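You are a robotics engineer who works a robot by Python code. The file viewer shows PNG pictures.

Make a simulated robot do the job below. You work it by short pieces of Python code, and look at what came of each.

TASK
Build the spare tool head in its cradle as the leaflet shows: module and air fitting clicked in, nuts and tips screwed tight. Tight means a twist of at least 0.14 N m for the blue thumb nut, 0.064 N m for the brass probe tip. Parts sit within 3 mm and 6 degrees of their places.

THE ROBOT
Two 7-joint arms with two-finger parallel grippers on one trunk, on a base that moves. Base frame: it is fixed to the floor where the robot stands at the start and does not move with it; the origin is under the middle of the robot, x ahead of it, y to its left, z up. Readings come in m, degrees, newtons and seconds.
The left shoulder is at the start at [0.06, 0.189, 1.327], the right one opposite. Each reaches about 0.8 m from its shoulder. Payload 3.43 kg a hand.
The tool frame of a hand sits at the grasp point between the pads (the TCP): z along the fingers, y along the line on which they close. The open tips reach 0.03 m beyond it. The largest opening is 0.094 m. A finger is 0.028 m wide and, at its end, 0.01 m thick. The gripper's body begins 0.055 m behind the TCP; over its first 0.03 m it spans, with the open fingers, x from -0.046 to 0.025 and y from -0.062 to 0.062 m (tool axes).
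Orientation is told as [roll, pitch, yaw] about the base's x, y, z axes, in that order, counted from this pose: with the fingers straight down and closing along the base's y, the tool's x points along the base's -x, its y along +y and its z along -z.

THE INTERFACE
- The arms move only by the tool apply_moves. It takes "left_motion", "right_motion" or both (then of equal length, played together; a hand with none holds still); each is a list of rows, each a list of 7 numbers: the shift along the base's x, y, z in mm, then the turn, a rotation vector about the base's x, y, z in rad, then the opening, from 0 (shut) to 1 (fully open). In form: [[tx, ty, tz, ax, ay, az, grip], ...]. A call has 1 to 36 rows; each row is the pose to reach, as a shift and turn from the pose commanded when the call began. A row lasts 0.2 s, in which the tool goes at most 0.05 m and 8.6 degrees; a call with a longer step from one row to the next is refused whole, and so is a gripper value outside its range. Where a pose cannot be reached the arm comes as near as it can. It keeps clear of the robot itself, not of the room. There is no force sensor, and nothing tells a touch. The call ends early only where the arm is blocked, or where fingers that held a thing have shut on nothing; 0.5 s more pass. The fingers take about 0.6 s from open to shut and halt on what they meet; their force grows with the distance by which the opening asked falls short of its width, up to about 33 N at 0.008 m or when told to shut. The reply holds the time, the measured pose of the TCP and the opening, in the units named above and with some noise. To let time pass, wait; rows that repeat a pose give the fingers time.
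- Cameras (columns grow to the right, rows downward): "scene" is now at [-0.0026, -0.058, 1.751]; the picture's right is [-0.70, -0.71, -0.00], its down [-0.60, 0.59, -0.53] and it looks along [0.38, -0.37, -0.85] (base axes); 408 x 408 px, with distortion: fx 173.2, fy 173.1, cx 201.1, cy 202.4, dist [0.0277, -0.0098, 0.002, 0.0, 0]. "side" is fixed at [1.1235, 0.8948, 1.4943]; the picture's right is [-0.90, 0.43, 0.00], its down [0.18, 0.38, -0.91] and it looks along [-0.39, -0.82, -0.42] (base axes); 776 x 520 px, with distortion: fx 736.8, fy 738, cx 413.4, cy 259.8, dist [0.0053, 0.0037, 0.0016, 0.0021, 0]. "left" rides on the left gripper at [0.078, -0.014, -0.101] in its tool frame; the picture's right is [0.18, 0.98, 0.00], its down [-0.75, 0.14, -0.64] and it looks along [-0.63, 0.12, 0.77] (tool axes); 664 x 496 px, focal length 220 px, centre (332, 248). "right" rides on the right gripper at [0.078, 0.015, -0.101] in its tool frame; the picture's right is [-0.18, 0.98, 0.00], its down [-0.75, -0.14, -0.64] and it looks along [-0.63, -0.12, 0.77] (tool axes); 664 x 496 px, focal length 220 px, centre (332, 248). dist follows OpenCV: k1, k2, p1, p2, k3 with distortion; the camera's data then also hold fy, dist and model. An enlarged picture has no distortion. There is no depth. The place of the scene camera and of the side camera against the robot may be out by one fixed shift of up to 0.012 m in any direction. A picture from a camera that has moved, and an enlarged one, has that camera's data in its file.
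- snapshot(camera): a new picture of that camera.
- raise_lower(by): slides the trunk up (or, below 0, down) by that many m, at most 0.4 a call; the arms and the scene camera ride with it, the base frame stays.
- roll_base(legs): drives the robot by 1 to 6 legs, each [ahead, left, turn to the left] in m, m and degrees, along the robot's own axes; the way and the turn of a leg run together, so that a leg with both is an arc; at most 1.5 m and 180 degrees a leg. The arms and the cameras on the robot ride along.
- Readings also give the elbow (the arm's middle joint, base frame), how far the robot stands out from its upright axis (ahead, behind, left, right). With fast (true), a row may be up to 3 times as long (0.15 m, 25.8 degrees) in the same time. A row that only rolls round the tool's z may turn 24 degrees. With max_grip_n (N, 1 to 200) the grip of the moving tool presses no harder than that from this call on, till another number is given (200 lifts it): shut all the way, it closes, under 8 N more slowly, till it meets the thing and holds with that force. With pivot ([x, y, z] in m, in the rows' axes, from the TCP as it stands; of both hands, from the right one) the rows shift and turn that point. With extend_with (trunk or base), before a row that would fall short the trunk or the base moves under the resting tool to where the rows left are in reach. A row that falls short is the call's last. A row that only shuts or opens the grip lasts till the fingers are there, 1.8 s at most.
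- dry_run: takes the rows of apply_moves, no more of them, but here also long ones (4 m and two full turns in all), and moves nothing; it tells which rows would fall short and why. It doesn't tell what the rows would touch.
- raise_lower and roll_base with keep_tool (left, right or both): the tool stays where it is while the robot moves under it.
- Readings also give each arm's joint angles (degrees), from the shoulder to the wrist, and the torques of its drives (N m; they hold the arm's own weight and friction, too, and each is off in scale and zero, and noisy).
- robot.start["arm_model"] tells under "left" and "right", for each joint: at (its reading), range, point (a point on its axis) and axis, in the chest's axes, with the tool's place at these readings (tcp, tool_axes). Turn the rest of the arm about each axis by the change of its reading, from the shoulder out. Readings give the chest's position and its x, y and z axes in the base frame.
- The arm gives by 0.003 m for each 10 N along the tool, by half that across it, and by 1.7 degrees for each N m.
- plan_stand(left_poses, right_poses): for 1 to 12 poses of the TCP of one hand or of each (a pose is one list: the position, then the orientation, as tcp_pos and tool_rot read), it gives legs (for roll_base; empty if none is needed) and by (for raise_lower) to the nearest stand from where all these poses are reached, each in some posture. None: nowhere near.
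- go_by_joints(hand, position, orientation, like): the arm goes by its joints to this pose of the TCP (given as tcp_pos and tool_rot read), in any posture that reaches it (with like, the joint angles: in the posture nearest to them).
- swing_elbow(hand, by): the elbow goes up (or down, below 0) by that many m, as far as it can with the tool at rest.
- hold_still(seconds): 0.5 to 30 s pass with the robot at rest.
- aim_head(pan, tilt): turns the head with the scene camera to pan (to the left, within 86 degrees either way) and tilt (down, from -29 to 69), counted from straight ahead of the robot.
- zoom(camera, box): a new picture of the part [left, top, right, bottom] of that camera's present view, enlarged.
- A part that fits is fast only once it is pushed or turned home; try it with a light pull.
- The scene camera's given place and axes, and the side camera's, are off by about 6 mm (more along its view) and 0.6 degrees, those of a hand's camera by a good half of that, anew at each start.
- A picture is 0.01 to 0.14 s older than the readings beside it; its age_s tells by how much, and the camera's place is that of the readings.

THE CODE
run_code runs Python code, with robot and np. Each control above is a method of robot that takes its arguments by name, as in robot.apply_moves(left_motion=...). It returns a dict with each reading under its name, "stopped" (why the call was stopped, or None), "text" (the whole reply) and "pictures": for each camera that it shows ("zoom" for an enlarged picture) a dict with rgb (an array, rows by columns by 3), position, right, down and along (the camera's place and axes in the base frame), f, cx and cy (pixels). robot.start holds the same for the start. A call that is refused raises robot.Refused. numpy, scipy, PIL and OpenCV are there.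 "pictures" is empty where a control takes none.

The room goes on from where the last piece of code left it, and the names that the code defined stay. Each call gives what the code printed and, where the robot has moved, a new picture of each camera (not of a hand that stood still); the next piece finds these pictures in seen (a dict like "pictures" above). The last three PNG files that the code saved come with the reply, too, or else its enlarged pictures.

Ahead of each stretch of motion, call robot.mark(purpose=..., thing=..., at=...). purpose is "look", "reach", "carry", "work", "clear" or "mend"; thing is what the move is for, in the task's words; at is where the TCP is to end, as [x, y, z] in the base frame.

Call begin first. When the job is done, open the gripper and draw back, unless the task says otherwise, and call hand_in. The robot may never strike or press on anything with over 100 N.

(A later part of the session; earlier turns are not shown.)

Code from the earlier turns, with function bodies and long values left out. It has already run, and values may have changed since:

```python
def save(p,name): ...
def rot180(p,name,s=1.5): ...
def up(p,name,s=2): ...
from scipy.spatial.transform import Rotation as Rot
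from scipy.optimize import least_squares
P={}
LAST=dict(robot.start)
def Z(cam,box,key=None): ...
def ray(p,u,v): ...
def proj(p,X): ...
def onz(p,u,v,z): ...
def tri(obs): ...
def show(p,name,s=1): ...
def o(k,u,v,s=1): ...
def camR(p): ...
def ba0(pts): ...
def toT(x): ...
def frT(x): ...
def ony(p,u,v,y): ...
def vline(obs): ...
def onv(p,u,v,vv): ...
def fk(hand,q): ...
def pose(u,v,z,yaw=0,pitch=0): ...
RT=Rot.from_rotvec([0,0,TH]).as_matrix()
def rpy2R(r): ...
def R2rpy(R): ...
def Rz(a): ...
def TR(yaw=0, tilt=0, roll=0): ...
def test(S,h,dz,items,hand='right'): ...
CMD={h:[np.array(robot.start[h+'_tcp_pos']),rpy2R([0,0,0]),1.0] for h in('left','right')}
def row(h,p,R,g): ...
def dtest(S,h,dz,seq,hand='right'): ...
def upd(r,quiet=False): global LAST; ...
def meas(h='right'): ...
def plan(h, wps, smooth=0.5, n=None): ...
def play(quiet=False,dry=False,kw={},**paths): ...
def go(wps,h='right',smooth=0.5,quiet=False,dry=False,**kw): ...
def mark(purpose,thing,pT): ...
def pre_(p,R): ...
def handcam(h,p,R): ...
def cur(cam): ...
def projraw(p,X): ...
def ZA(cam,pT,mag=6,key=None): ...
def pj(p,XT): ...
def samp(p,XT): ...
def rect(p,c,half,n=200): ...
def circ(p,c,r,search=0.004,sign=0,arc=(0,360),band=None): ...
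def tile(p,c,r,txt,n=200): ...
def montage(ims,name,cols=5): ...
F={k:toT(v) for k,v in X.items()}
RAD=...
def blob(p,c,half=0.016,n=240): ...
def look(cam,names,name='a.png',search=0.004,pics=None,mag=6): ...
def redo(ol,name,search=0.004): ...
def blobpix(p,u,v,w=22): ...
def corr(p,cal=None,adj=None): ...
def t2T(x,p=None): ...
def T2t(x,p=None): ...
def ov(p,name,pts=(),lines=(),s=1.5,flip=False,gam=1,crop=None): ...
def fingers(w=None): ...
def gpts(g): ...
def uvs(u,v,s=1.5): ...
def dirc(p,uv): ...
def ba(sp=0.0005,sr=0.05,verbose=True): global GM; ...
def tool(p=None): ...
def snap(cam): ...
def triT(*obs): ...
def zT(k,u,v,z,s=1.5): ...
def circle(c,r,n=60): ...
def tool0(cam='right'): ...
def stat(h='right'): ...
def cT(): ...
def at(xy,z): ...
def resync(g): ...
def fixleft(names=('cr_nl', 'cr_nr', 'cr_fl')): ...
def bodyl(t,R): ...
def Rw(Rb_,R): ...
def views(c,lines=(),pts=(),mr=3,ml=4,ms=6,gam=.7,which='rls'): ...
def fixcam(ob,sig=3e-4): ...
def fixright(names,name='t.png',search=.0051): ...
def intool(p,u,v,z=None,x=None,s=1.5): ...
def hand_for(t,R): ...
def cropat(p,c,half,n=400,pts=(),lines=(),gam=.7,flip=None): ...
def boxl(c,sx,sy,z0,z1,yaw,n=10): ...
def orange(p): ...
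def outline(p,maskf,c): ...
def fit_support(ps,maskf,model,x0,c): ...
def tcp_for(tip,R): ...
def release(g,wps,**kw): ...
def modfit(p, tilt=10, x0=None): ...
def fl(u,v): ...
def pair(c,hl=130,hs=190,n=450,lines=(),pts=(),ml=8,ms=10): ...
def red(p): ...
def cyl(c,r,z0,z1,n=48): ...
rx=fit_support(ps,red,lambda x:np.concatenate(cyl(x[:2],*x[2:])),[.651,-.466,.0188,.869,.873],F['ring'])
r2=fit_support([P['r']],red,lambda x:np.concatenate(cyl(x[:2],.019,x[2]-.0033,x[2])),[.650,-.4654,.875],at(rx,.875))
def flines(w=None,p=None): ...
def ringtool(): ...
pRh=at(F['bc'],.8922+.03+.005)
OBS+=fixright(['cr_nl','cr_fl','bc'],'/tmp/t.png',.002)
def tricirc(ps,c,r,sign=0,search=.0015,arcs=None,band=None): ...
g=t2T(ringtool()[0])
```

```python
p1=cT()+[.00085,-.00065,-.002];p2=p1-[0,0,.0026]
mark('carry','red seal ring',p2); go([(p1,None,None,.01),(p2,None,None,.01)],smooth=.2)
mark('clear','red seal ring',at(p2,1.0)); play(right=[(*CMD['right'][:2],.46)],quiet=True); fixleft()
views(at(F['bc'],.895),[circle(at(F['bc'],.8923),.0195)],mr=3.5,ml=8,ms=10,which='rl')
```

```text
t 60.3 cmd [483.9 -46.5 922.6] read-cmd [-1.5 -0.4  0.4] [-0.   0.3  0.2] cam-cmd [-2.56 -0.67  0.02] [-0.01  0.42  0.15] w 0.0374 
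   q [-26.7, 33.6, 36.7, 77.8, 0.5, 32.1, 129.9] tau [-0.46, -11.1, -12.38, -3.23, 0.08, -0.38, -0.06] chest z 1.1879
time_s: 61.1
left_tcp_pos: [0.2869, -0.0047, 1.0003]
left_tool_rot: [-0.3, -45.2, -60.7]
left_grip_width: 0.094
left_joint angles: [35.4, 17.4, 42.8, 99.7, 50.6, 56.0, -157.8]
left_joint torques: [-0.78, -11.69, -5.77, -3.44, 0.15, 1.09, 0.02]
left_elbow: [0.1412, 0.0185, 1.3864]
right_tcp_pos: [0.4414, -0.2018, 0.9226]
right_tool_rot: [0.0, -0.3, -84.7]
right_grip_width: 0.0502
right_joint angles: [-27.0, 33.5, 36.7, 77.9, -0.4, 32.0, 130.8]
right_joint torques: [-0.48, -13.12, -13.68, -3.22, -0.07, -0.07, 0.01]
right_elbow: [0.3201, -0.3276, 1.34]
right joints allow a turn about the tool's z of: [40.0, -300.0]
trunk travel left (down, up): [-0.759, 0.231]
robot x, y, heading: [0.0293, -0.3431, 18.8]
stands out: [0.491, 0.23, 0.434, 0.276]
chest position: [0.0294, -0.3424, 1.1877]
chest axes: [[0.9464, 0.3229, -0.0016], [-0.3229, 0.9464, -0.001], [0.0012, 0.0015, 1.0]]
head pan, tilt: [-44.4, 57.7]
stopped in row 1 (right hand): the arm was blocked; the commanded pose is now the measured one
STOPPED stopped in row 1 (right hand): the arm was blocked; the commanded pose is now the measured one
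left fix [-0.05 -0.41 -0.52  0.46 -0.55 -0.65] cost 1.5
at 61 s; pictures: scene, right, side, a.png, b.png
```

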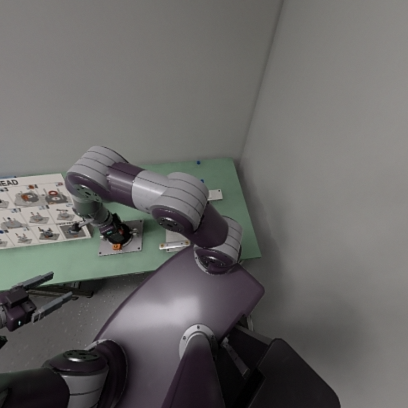

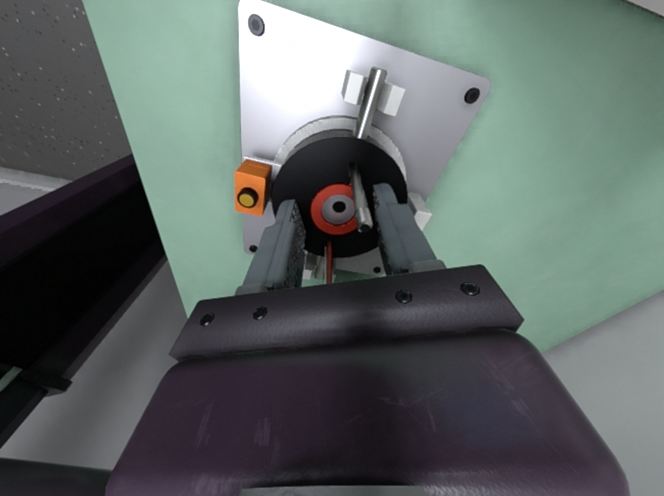

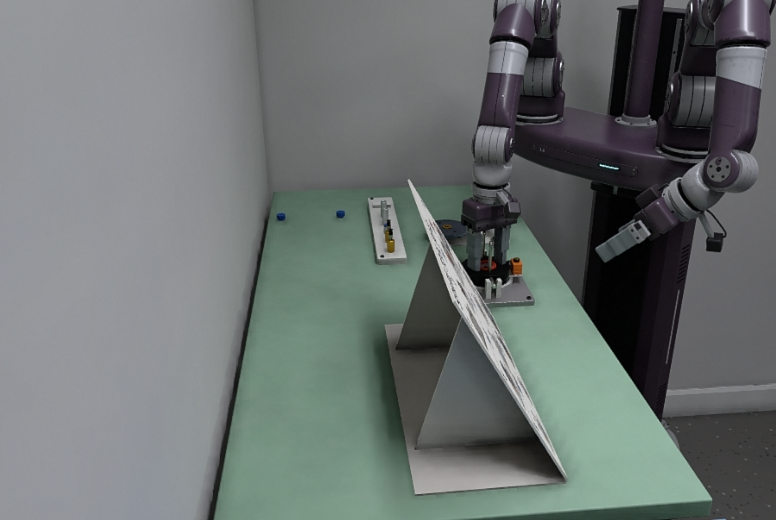

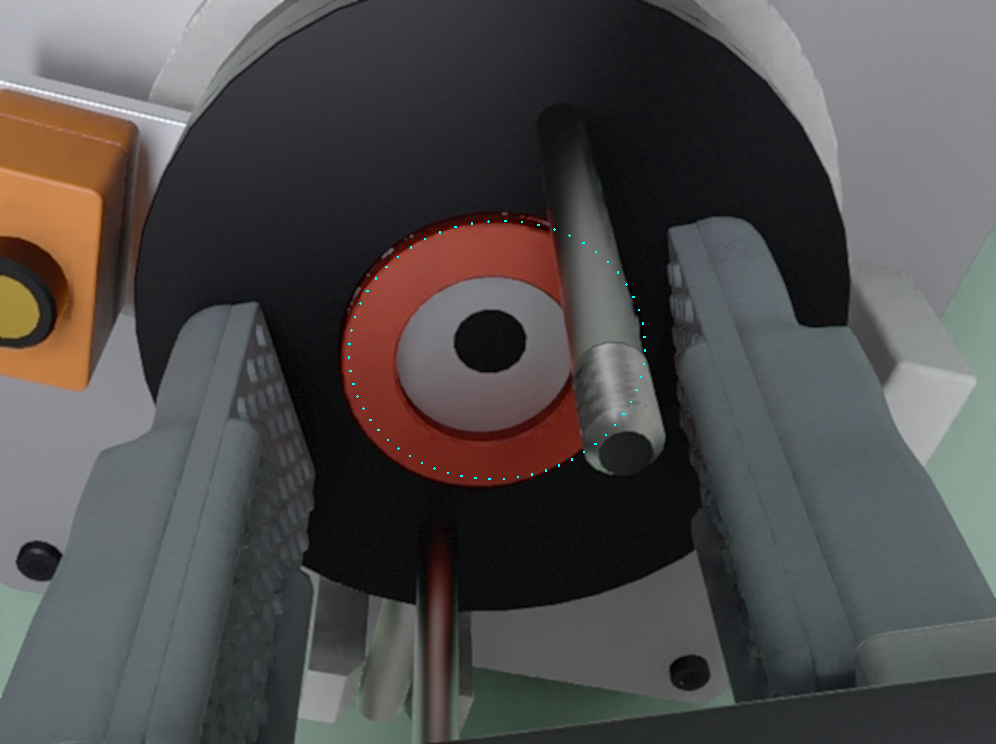

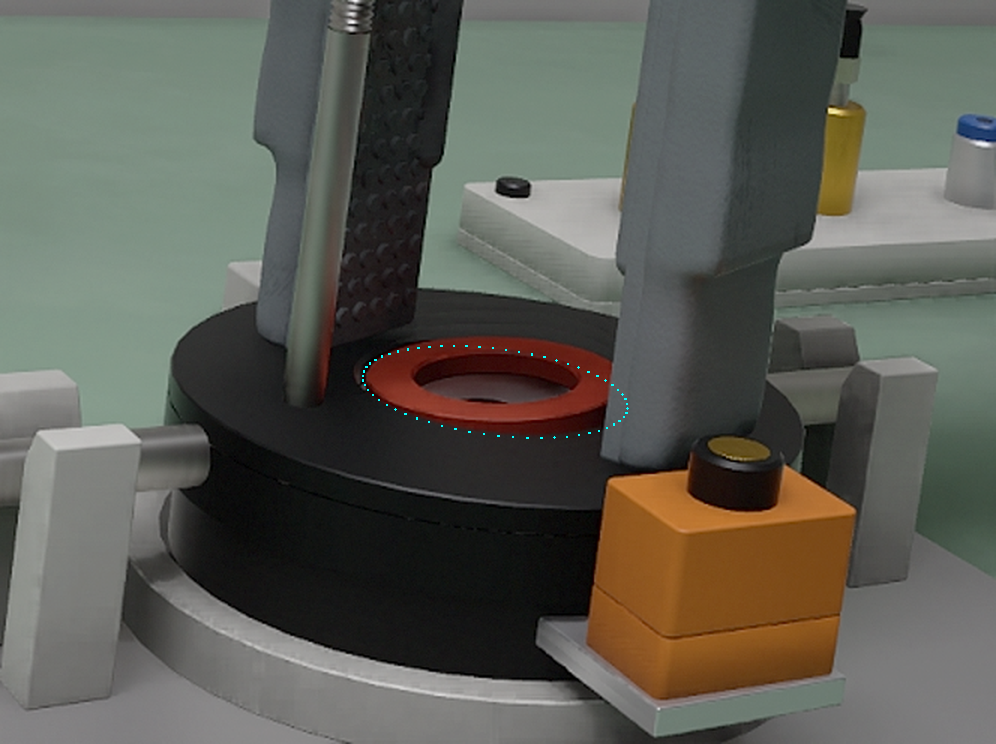

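```python
fixright(['cr_nl','cr_fl','cr_nr'],'/tmp/t.png',.002)
t,R=tool(); CMD['right']=[frT(t),RT@R,.0504/.094]
ov(ZA('side',at(F['bc'],.895),16,'s'),'c.png',gam=.5)
ov(ZA('left',at(F['bc'],.895),14,'l'),'b.png',gam=.5,flip=True)
ov(ZA('right',at(F['bc'],.893),7,'r'),'a.png',gam=.5)
```

```text
right cr_nl [-1.6  -0.11] r4.40 e0.00; cr_fl [-1.96  0.13] r4.53 e0.00; cr_nr [-1.6   0.77] r4.59 e0.00; 
true-cmd [-1.59  0.28  0.72] [-0.13  0.03  0.34] cost 6.3
at 61 s; pictures: c.png, b.png, a.png
```

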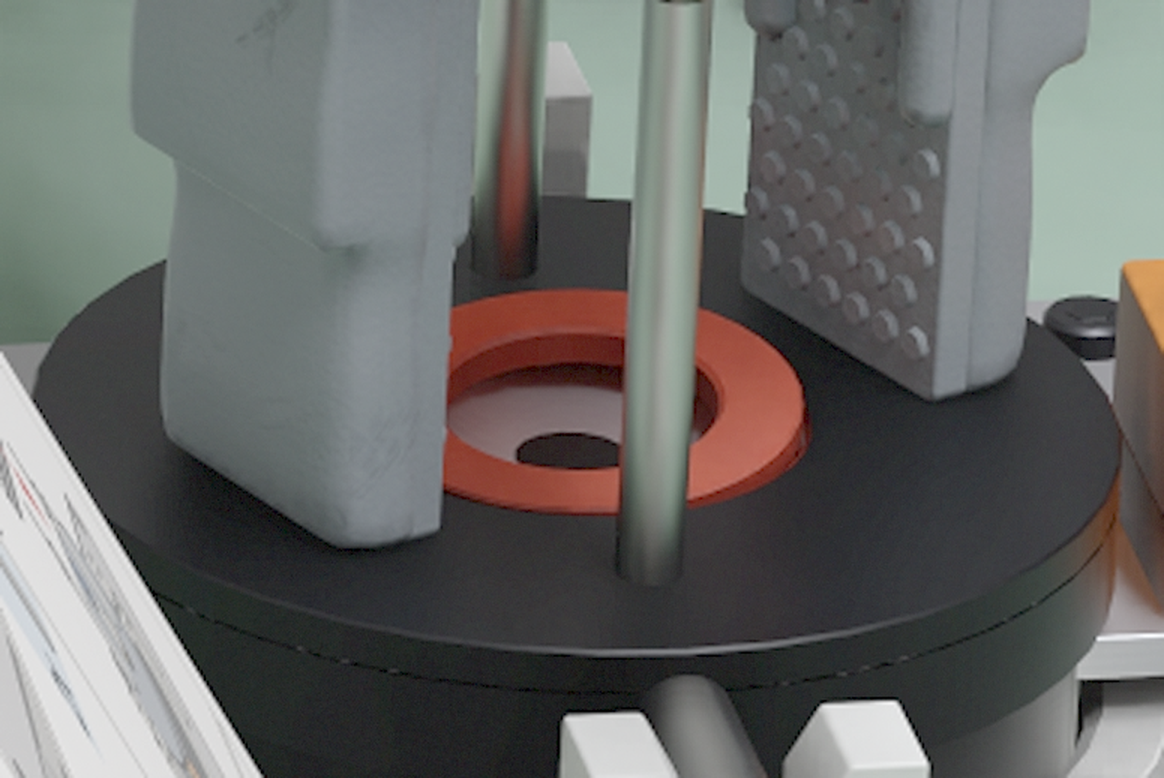

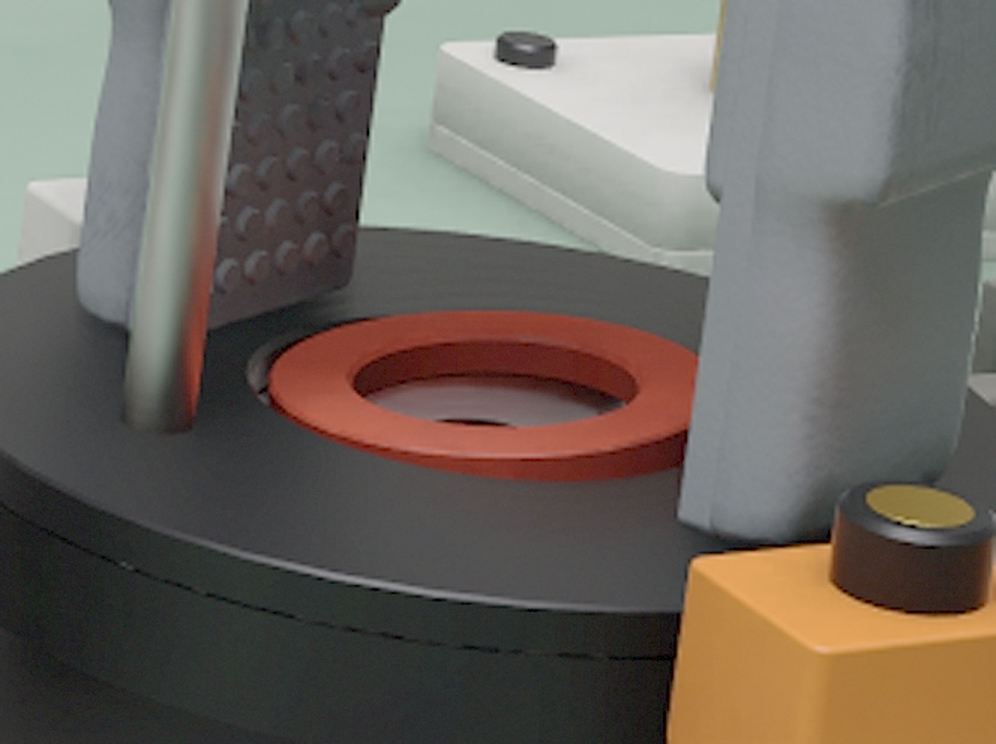

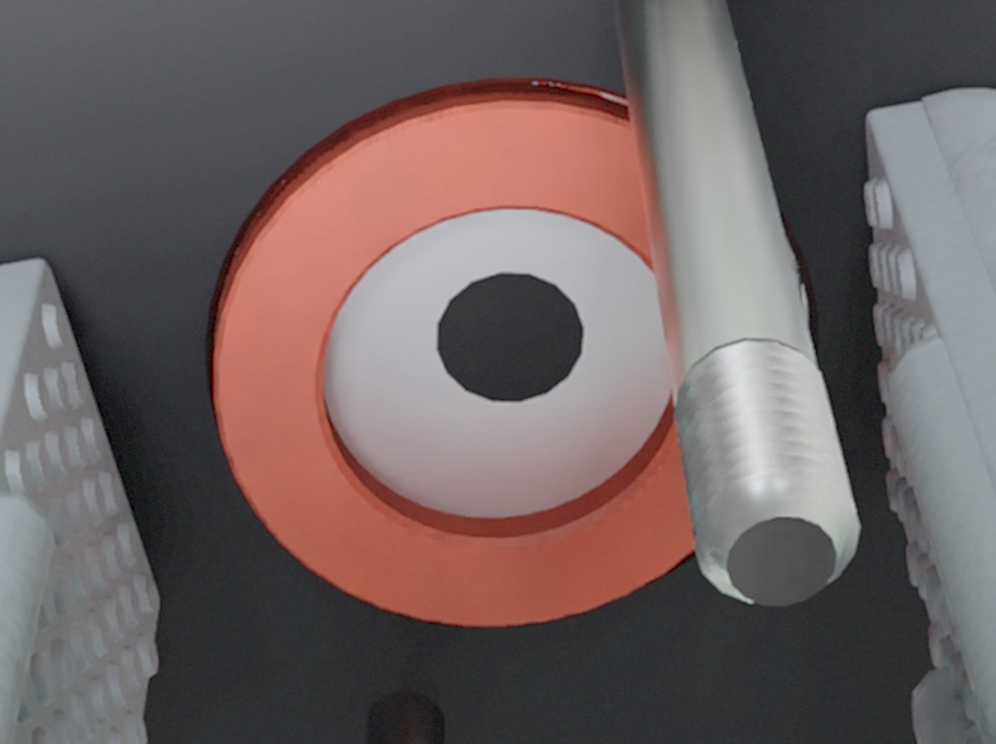

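```python
OBS=[x for x in OBS if x[0]!='bc']
c,r,e=circ(P['r'],F['bc'],.0049,.002,1); print(c*1000,r,e); c2,r,e=circ(P['s'],F['bc'],.0049,.002,1,(-120,30)); print(c2*1000,r,e); F['bc']=c
def ringm(x): return Rot.from_rotvec([x[3]*30,x[4]*30,0]).apply(np.concatenate(cyl([0,0],.019,-.00165,.00165)))+x[:3]
def edgefit(obs,model,x0):
    # obs: list of (picture,u,v) that lie on the model curve
    def res(x):
        M=model(x); r=[]
        for p,u,v in obs:
            r.append(np.min(np.linalg.norm(pj(p,M)-uvs(u,v),axis=1)))
        return np.array(r)
    s=least_squares(res,x0,x_scale=1e-3,diff_step=None); print(s.x*1000,np.std(s.fun).round(2)); return s.x
inner=lambda x:Rot.from_rotvec([x[3]*30,x[4]*30,0]).apply(circle([0,0,0],.0119,3000))+x[:3]
ob=[(P['r'],*uv) for uv in((510,207),(316,380),(490,538),(370,490),(375,262),(620,245),(640,475))]+[(P['l'],*fl(*uv)[:2]) for uv in((353,383),(490,340),(639,388),(500,429))]+[(P['s'],*uv) for uv in((575,333),(723,400),(580,469))]
rp=edgefit(ob,inner,[.483,-.046,.8935,0.0001,0.0001]); n=Rot.from_rotvec([rp[3]*30,rp[4]*30,0]).apply([0,0,1]); print('normal',n,np.degrees(np.arctan2(n[1],n[0])),'off',(rp[:2]-c[:2])*1000, T2t(rp[:3])*1000,T2t(c)*1000)
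```

```text
[483.8333 -45.4087 889.04  ] 0.0049215562897786235 0.024877182746616423
[483.7765 -45.1385 889.04  ] 0.0048723098971699425 0.022629677028412638
[483.1529 -45.8722 893.9535  -2.5521   1.5028] 0.72
normal [0.045  0.0765 0.9961] 59.50795818709115 off [-0.6804 -0.4634] [ 0.0321  0.9726 29.3654] [ 0.1914  1.7901 34.2772]
at 61 s; pictures: none, as the robot has not moved
```

```python
yv=toT(CMD['right'][1][:,1]); p1=cT()+yv*.0082*[1,1,0]+[0,0,.0002]
mark('mend','red seal ring',p1); go([(p1,None,None,.012)],smooth=.3,max_grip_n=200); fixleft(); fixright(['cr_nl','cr_fl'],'/tmp/t.png',.002)
print(T2t(F['bc'])*1000)
montage(pair(at(F['bc'],.895),150,250,550,ml=10,ms=12),'b.png',2)
```

```text
t 62.3 cmd [489.7 -42.8 923.5] read-cmd [-0.1 -0.7 -0. ] [-0.1 -0.  -0.1] cam-cmd [ 0.77 -1.69 -0.59] [-0.09 -0.04 -0.05] w 0.0502 
   q [-26.2, 34.6, 36.0, 76.6, -0.3, 33.1, 130.0] tau [-0.21, -13.17, -13.93, -3.35, -0.04, -0.07, -0.03] chest z 1.1878
left fix [-0.07 -0.37 -0.51  0.46 -0.52 -0.78] cost 1.6
right cr_nl [ 0.68 -1.29] r4.41 e0.00; cr_fl [ 0.14 -1.17] r4.49 e0.00; 
true-cmd [ 0.25 -0.48  0.06] [-0.07 -0.03 -0.1 ] cost 1.1
[ 0.7687 -6.4329 34.5496]
at 62 s; pictures: scene, right, side, t.png, b.png
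```

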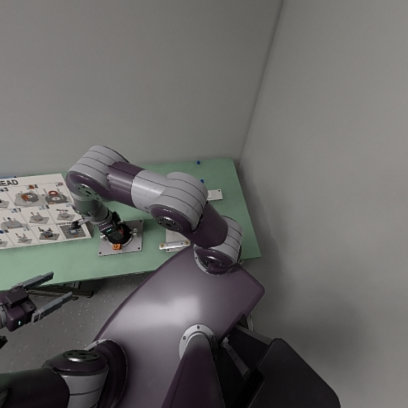

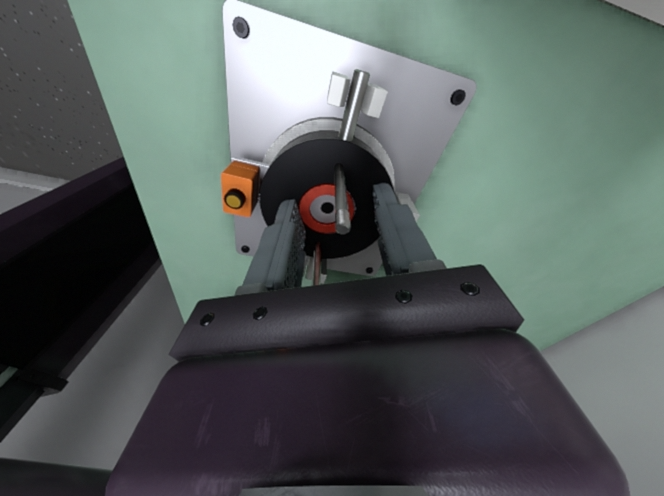

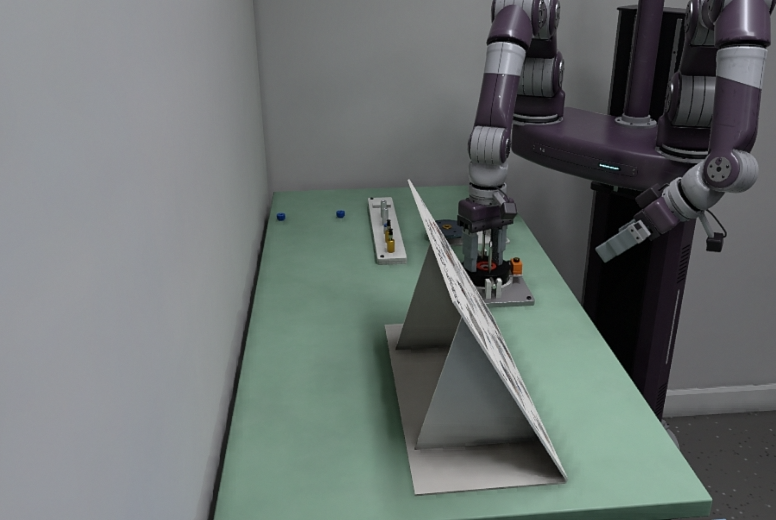

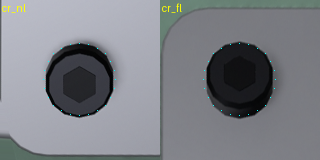

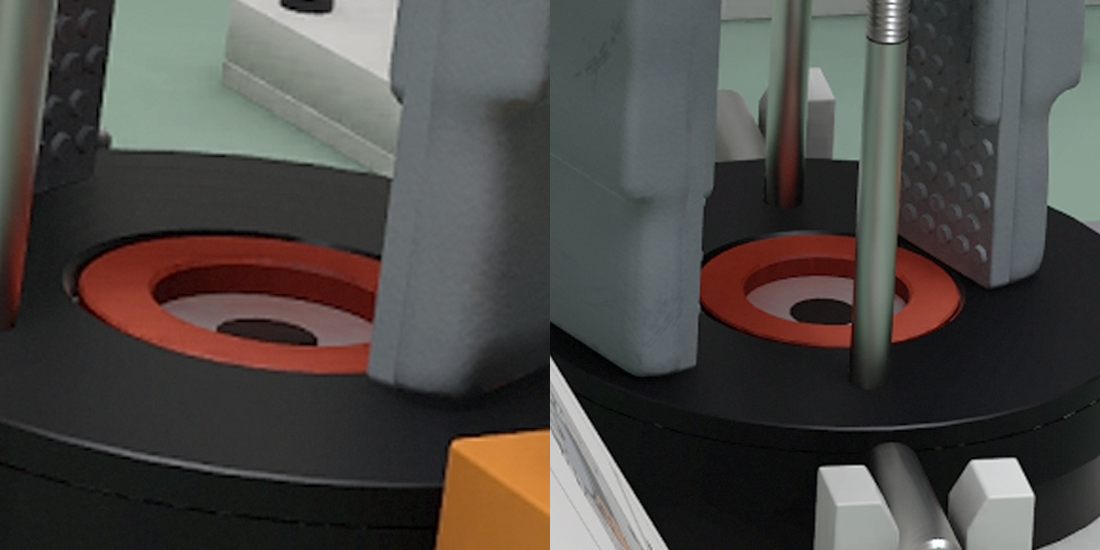

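```python
mark('clear','red seal ring',at(F['bc'],1.0)); go([(at(F['bc'],1.0)+[.003,0,0],TR(-66),.42,.13)],smooth=.4)
OBS+=fixright(['cr_nl','cr_fl','cr_nr'],'/tmp/t.png'); ZA('right',at(F['bc'],.93),3,'r_studs')
dc=(F['dh1']+F['dh2'])/2; dyaw=np.degrees(np.arctan2(*(F['dh2']-F['dh1'])[1::-1]))-180; print(dc,dyaw)
pD=dc+[0,0,.033]; mark('reach','cover disc',dc+[0,0,.03])
go([([.495,-.13,1.0],None,None,.2),(at(dc,.95),TR(dyaw),.31,.2),(pD,None,None,.07)])
OBS+=fixright(['dh2','bh1','bh2'],'t.png',.003); fixleft(); print(T2t(dc)*1000)
views(dc,cyl(dc,.0105,dc[2],dc[2]+.0015,24),mr=4,which='r')
montage(pair(dc+[0,0,.003],120,200,550,lines=flines(),ml=10,ms=12),'b.png',2)
```

```text
t 63.7 cmd [ 486.8  -45.4 1000. ] read-cmd [-1.6 -0.2 -0.3] [-0.3 -0.1  0.3] cam-cmd [1.47 0.12 1.14] [-0.19 -0.25  0.33] w 0.0402 
   q [-26.5, 25.0, 32.7, 81.1, -0.4, 41.3, 130.3] tau [-0.3, -12.02, -14.4, -3.85, 0.0, 0.06, -0.01] chest z 1.1878
right cr_nl [ 1.76 -1.01] r4.22 e0.00; cr_fl [ 2.36 -0.83] r4.41 e0.00; cr_nr [ 1.96 -1.5 ] r4.66 e0.00; 
true-cmd [-0.37  1.09  0.2 ] [-0.21 -0.17  0.27] cost 2.9
[ 0.5197 -0.2937  0.8738] -65.88452082142463
t 67.2 cmd [ 519.7 -293.7  906.8] read-cmd [-0.3 -0.   0.3] [-0.2 -0.1  0.2] cam-cmd [-1.5   0.03  2.45] [-0.16  0.06  0.14] w 0.0302 
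   q [6.1, 10.8, 54.5, 108.0, -1.2, 6.7, 98.6] tau [-0.47, -8.33, -10.84, -1.28, -0.04, 0.05, -0.02] chest z 1.187
right dh2 [-0.83  0.14] r3.46 e0.02; bh1 [-2.04 -0.57] r3.53 e0.05; bh2 [-2.04  0.25] r3.47 e0.01; 
true-cmd [-0.59 -0.7   0.77] [-0.14  0.01  0.11] cost 2.0
left fix [ 0.82 -0.19 -0.47  0.93  0.58  0.52] cost 2.3
[ 0.4633  0.8646 33.7725]
at 67 s; pictures: scene, right, side, t.png, a.png, b.png
```

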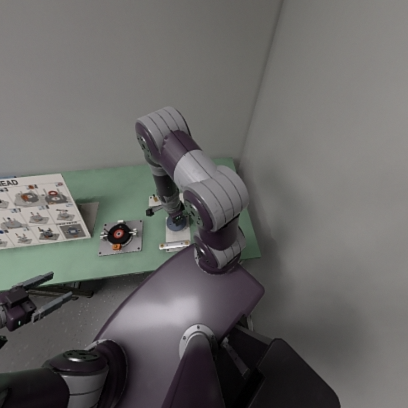

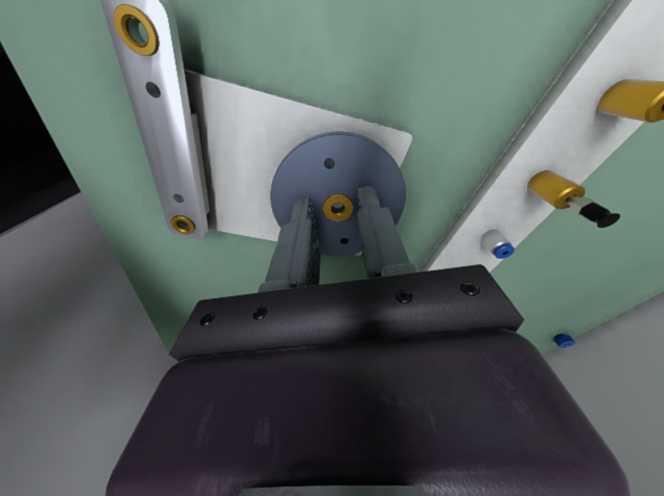

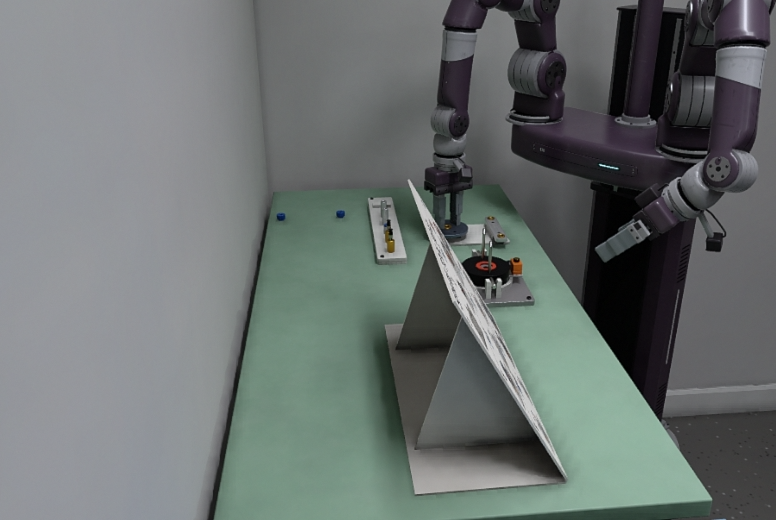

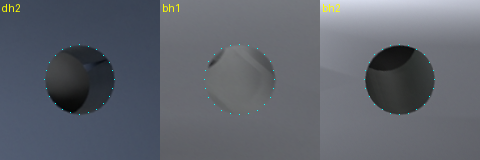

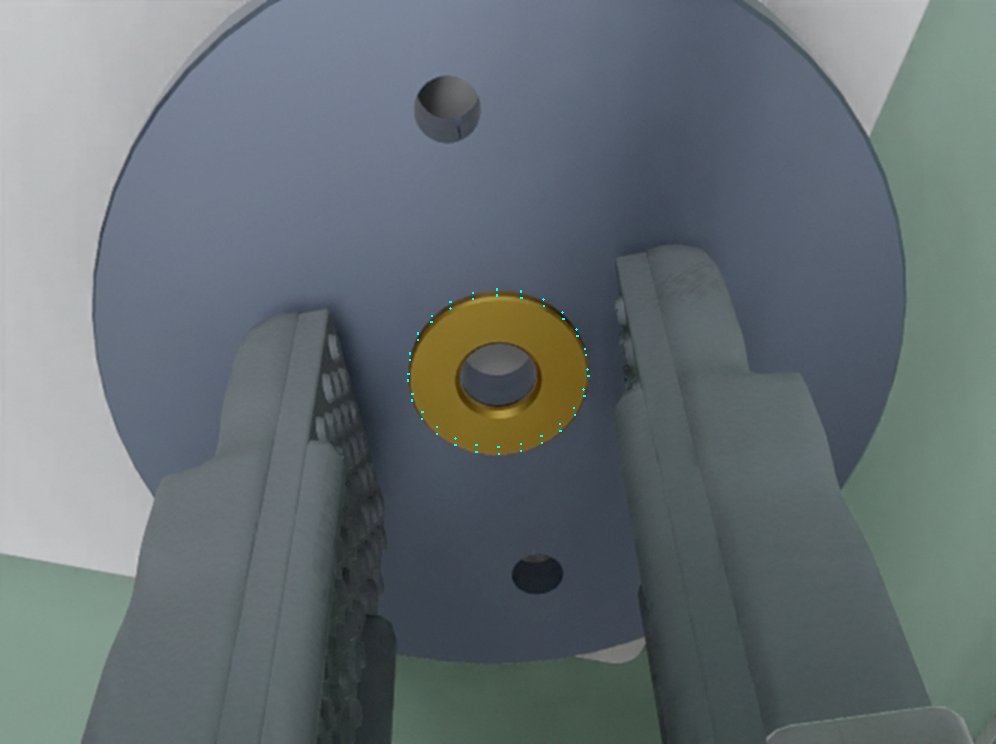

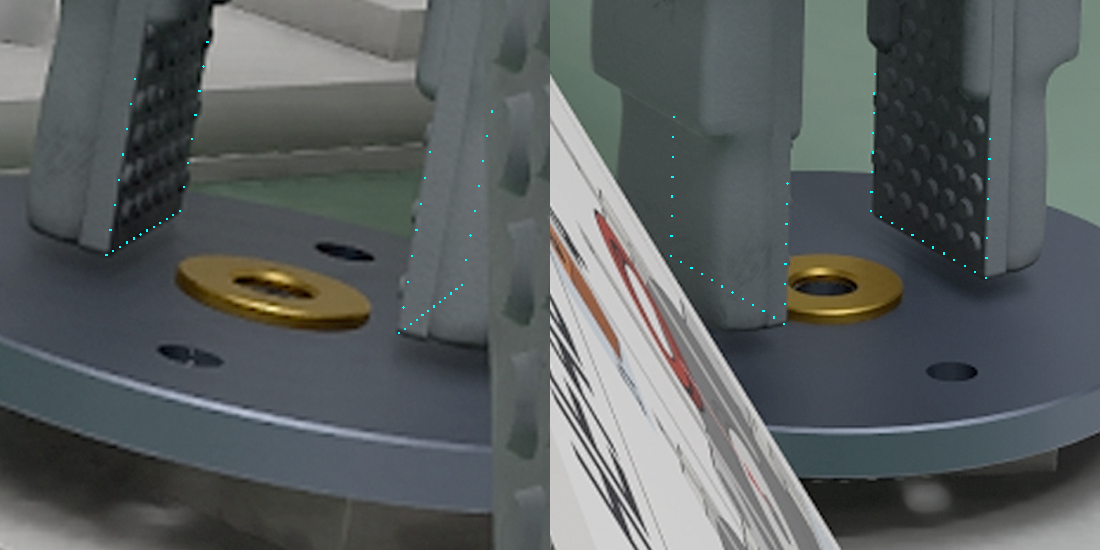

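```python
OBS+=look('right',['dh1'],'/tmp/t.png',.002); fixcam(OBS[-4:]); print(T2t(dc)*1000)
p=ZA('right',dc,3.4,'r_disc'); print(circ(p,dc-[0,0,.0005],.047,0,1,(250,340)),circ(p,dc-[0,0,.0005],.047,0,1,(190,400)))
for n in('fit','tip2'): ZA('right',F[n]-[0,0,.01],3.5,'r27_'+n)
d=dc+[0,0,.0302]-tool()[0]; go([(cT()+d,None,None,.012)],smooth=.2)
fixright(['dh1','dh2','bh1','bh2'],'/tmp/t.png',.003); fixleft(); print(T2t(dc)*1000)
montage(pair(dc+[0,0,.003],120,200,550,lines=flines(),ml=10,ms=12),'b.png',2)
```

```text
right dh1 [-0.   -0.01] r3.40 e0.02; 
true-cmd [-0.59 -0.7   0.77] [-0.13  0.01  0.12] cost 2.0
[ 0.4618  0.8616 33.7693]
(array([ 0.5196, -0.294 ,  0.8733]), np.float64(0.046588093585110624), 0.13169552178992489) (array([ 0.5196, -0.2936,  0.8733]), np.float64(0.04691336997456171), 0.0849694799227238)
t 68.2 cmd [ 520.3 -293.   903.3] read-cmd [-1.4 -1.  -1.4] [-0.2 -0.1  0.2] cam-cmd [-0.65 -0.33  0.97] [-0.08 -0.1   0.12] w 0.0298 
   q [6.2, 11.6, 54.7, 107.3, -1.2, 6.4, 98.5] tau [-0.74, -7.8, -10.76, -1.56, -0.09, -0.18, 0.02] chest z 1.187
right dh1 [-0.51  0.9 ] r3.39 e0.02; dh2 [-0.52  0.92] r3.42 e0.02; bh1 [-0.5   0.79] r3.49 e0.05; bh2 [-0.53  0.73] r3.42 e0.01; 
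true-cmd [-0.16 -1.21  1.03] [-0.07 -0.12  0.07] cost 1.9
left fix [ 0.84 -0.29 -0.46  0.77  0.7   0.32] cost 1.9
[ 0.7013 -0.2306 30.4545]
at 68 s; pictures: scene, right, side, t.png, b.png
```

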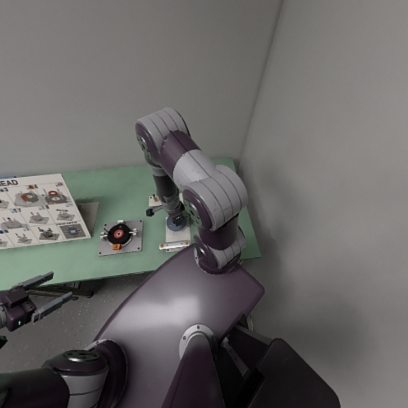

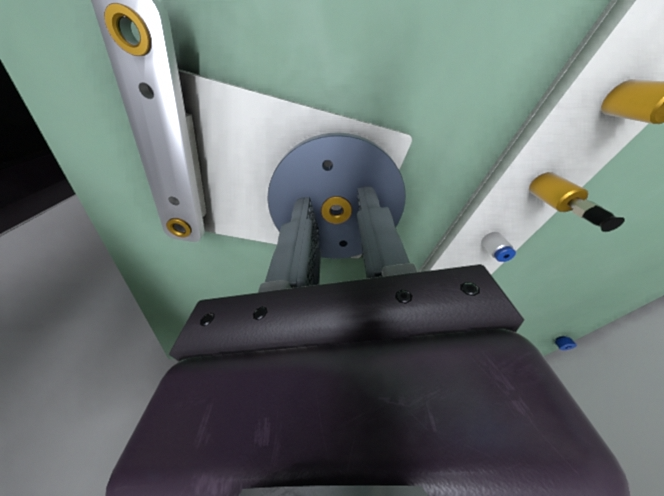

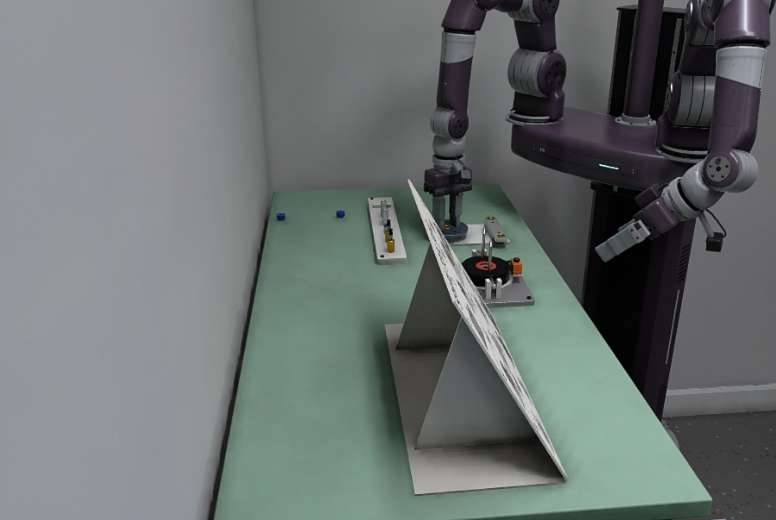

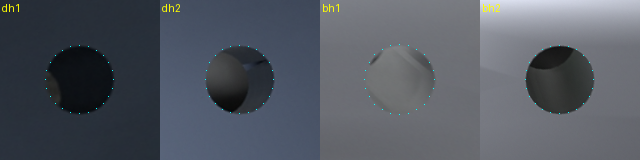

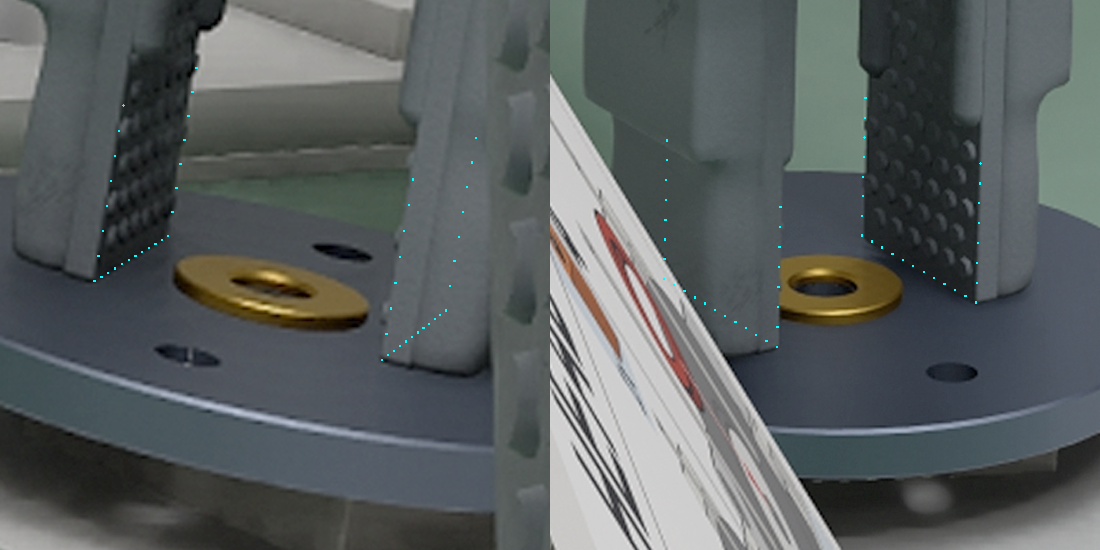

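```python
go([(None,None,.155)],smooth=.6)
if LAST['right_grip_width']>.019:
    mark('carry','cover disc',at(F['bc'],.929))
    go([(cT()+[0,0,.004],None,None,.015)],smooth=.3)
fixright(['bh1','bh2'],'/tmp/t.png',.003); fixleft()
montage(pair(dc+[0,0,.003],120,200,550,lines=flines(),ml=10,ms=12),'b.png',2)
def disctool():
    out=[]
    for x in(.0317,-.0303):
        c=t2T([x,0,.0304]); p=ZA('right',c,6); cc,r,e=circ(p,c,.0034,.003,1); out.append(T2t(cc)); print((T2t(cc)*1000).round(2),round(r*1000,2),round(e,2))
    return out
dt0=disctool()
```

```text
t 69.5 cmd [ 520.3 -293.   903.3] read-cmd [-1.6 -1.  -1.4] [-0.2  0.   0.2] cam-cmd [-0.84 -0.28  1.05] [-0.14 -0.09  0.11] w 0.0203 
   q [6.2, 11.6, 54.7, 107.3, -1.5, 6.4, 98.9] tau [0.06, -7.4, -10.2, -1.55, 0.02, -0.28, -0.07] chest z 1.187
time_s: 70.5
left_tcp_pos: [0.2867, -0.0041, 0.9995]
left_tool_rot: [-0.4, -45.1, -60.7]
left_grip_width: 0.094
left_joint angles: [35.4, 17.5, 42.7, 99.6, 50.6, 56.0, -157.8]
left_joint torques: [-1.12, -10.91, -5.92, -3.96, 0.17, 1.1, 0.07]
left_elbow: [0.1412, 0.0185, 1.3864]
right_tcp_pos: [0.3961, -0.4456, 0.9069]
right_tool_rot: [-0.1, -0.3, -84.8]
right_grip_width: 0.0138
right_joint angles: [6.0, 11.0, 54.3, 107.7, -1.7, 7.2, 99.3]
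right_joint torques: [-0.39, -7.89, -10.73, -1.41, 0.0, -0.04, -0.06]
right_elbow: [0.3292, -0.4614, 1.3785]
right joints allow a turn about the tool's z of: [70.0, -360.0]
trunk travel left (down, up): [-0.759, 0.231]
robot x, y, heading: [0.0293, -0.3431, 18.8]
stands out: [0.418, 0.23, 0.433, 0.264]
chest position: [0.0288, -0.3427, 1.187]
chest axes: [[0.9464, 0.3229, -0.0011], [-0.3229, 0.9464, -0.0004], [0.0009, 0.0007, 1.0]]
head pan, tilt: [-44.4, 57.7]
stopped in row 3 (right hand): the held thing left the tool; the commanded pose is now the measured one
STOPPED stopped in row 3 (right hand): the held thing left the tool; the commanded pose is now the measured one
t 70.5 cmd [ 520.3 -293.   907.3] read-cmd [-0.8  0.4 -0.4] [-0.3 -0.   0.1] cam-cmd [-0.9  -0.69  0.99] [-0.27 -0.01  0.11] w 0.0138 
   q [6.0, 11.0, 54.3, 107.7, -1.7, 7.2, 99.3] tau [-0.39, -7.89, -10.73, -1.41, 0.0, -0.04, -0.06] chest z 1.187
right bh1 [-1.12 -0.96] r3.48 e0.05; bh2 [-1.13 -0.92] r3.42 e0.01; 
true-cmd [0.14 0.18 0.91] [-0.26 -0.03  0.11] cost 0.9
left fix [ 0.85 -0.32 -0.35  0.82  0.67  0.4 ] cost 2.0
[32.69  5.27 30.39] 3.37 0.06
[-28.04  -1.55  30.39] 3.46 0.33
at 70 s; pictures: scene, right, side, t.png, b.png
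```

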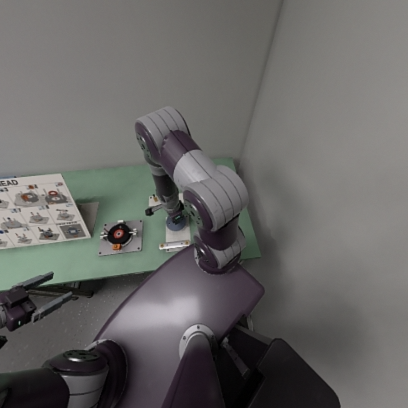

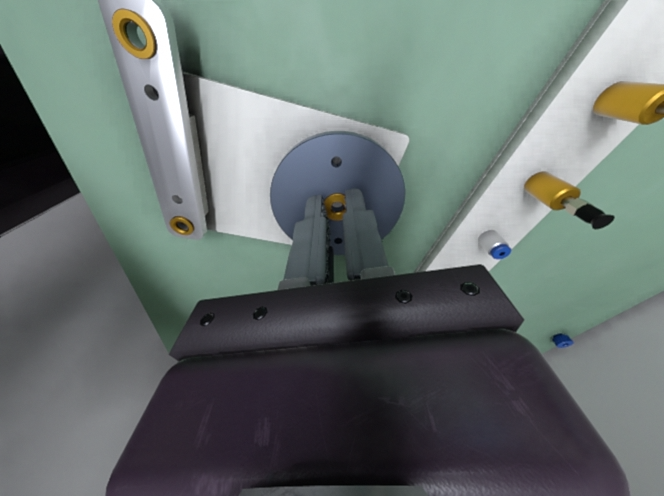

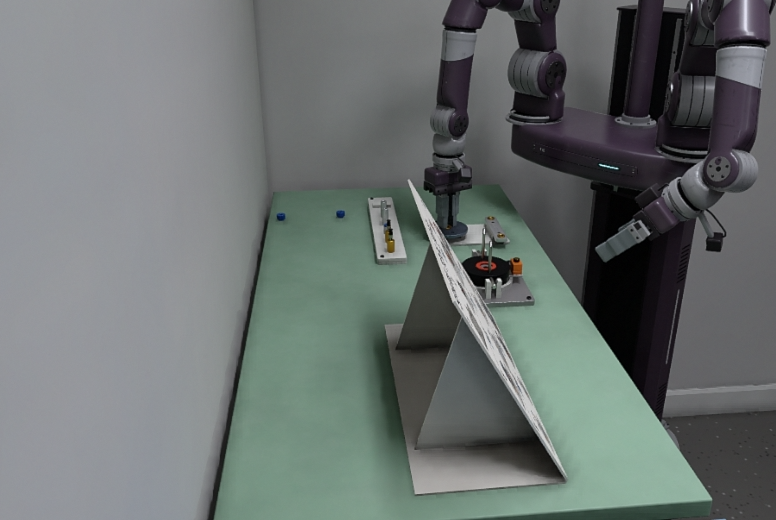

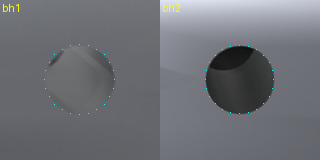

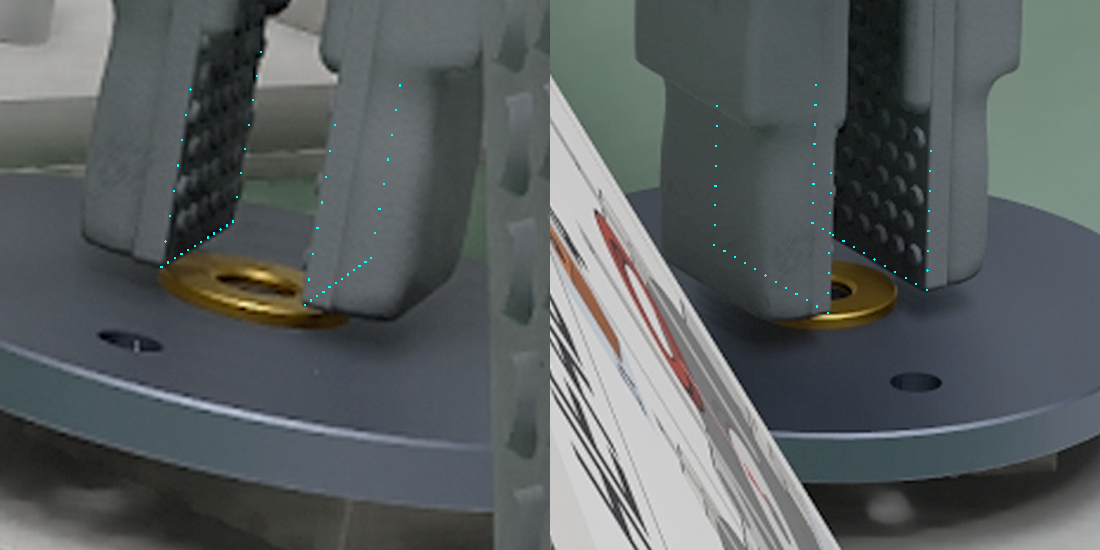

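```python
t,R=tool(); CMD['right']=[frT(t),RT@R,.147]
for n,x in(('dH2',[.0327,.0053,.0304]),('dH1',[-.028,-.0015,.0304])):
    p=cur('right'); F[n]=toT(onz(corr(p),*pj(p,t2T(x)),dc[2])); RAD[n]=(.0034,1)
ob=look('right',['dH1','dH2'],'t.png',.003)
for n,p,uv in ob: F[n]=toT(onz(corr(p),*uv,dc[2]))
p=ZA('right',dc,3.4,'r_disc'); c,r,e=circ(p,(F['dH1']+F['dH2'])/2-[0,0,.0005],.047,.002,1,(190,400)); print(c,r,e,(F['dH1']+F['dH2'])/2)
dc=at(c,dc[2]); dyaw=np.degrees(np.arctan2(*(F['dH2']-dc)[1::-1]))-90; print(dyaw)
RD_=TR(dyaw,15); pDh=tcp_for(dc+[0,0,.0056],RD_)
w=[(cT()+[0,0,.012],TR(-58,1),.4,.05),(pDh+[0,0,.016],TR(dyaw-3,15),1.0),(pDh,RD_,None,.04)]
go(w,dry=True)
```

```text
right dH1 [-2.55  0.24] r3.40 e0.02; dH2 [0.07 0.02] r3.42 e0.02; 
[ 0.5207 -0.292   0.8733] 0.046934241265315826 0.04314123266458553 [ 0.5206 -0.2921  0.8738]
15.646167767050144
every row is in reach
at 70 s; pictures: scene, side, t.png
```

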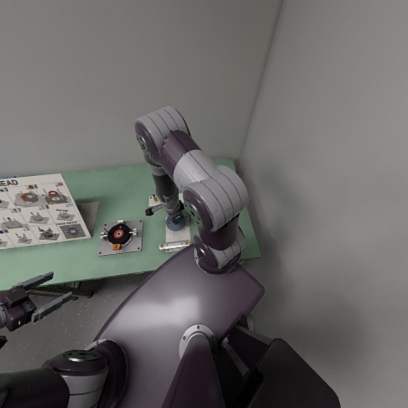

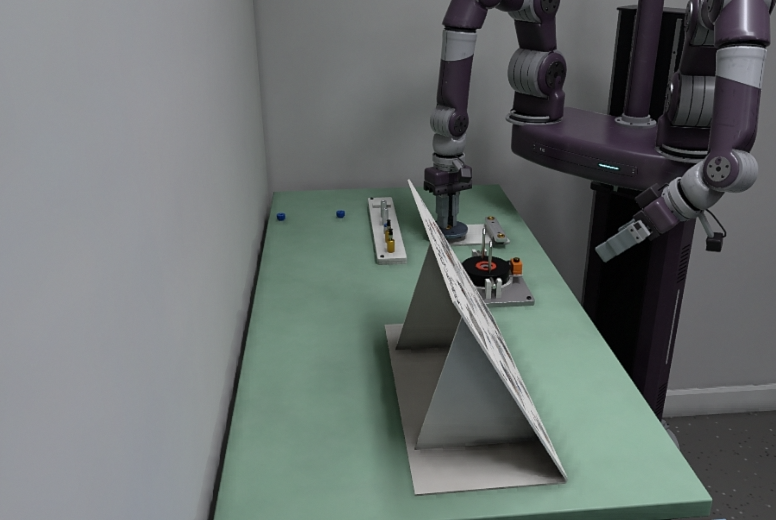

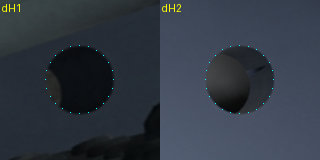

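```python
w[-1]=(pDh-[0,0,.0005],RD_,None,.04)
mark('mend','cover disc',pDh-[0,0,.0106]); go(w)
def disccheck(pic=True):
    fixright(['dH1','dH2'],'/tmp/t.png',.003)
    t,R=tool(); tip=t2T([0,0,.03]); e=Rz(-dyaw)@(dc-tip); print('disc centre rel. to tip centre (fwd,left,up)',(e*1000).round(2),'roll',np.degrees(R[2,1]).round(2)); return e
e=disccheck(); fixleft()
views(dc,[circle(dc,.047)]+flines(),mr=3,ml=8,ms=8,which='rs')
```

```text
t 73.9 cmd [ 513.2 -294.1  907.9] read-cmd [-1.2  0.7 -0.8] [ 0.   0.2 -0. ] cam-cmd [-0.88 -0.51 -0.85] [0.02 0.35 0.12] w 0.0924 
   q [1.1, -18.9, 87.9, 99.0, -110.9, 5.5, 131.5] tau [-0.63, -5.36, -11.57, -1.95, -0.11, 0.3, 0.01] chest z 1.1884
right dH1 [-0.47 -0.94] r3.37 e0.01; dH2 [-0.43 -1.33] r3.39 e0.01; 
true-cmd [-1.11  0.48 -0.14] [0.05 0.35 0.11] cost 0.8
disc centre rel. to tip centre (fwd,left,up) [ 1.11 -0.85 -4.92] roll 0.15
left fix [ 0.87 -0.24 -0.45  0.86  0.56  0.4 ] cost 2.1
at 74 s; pictures: scene, right, side, t.png, a.png, c.png
```

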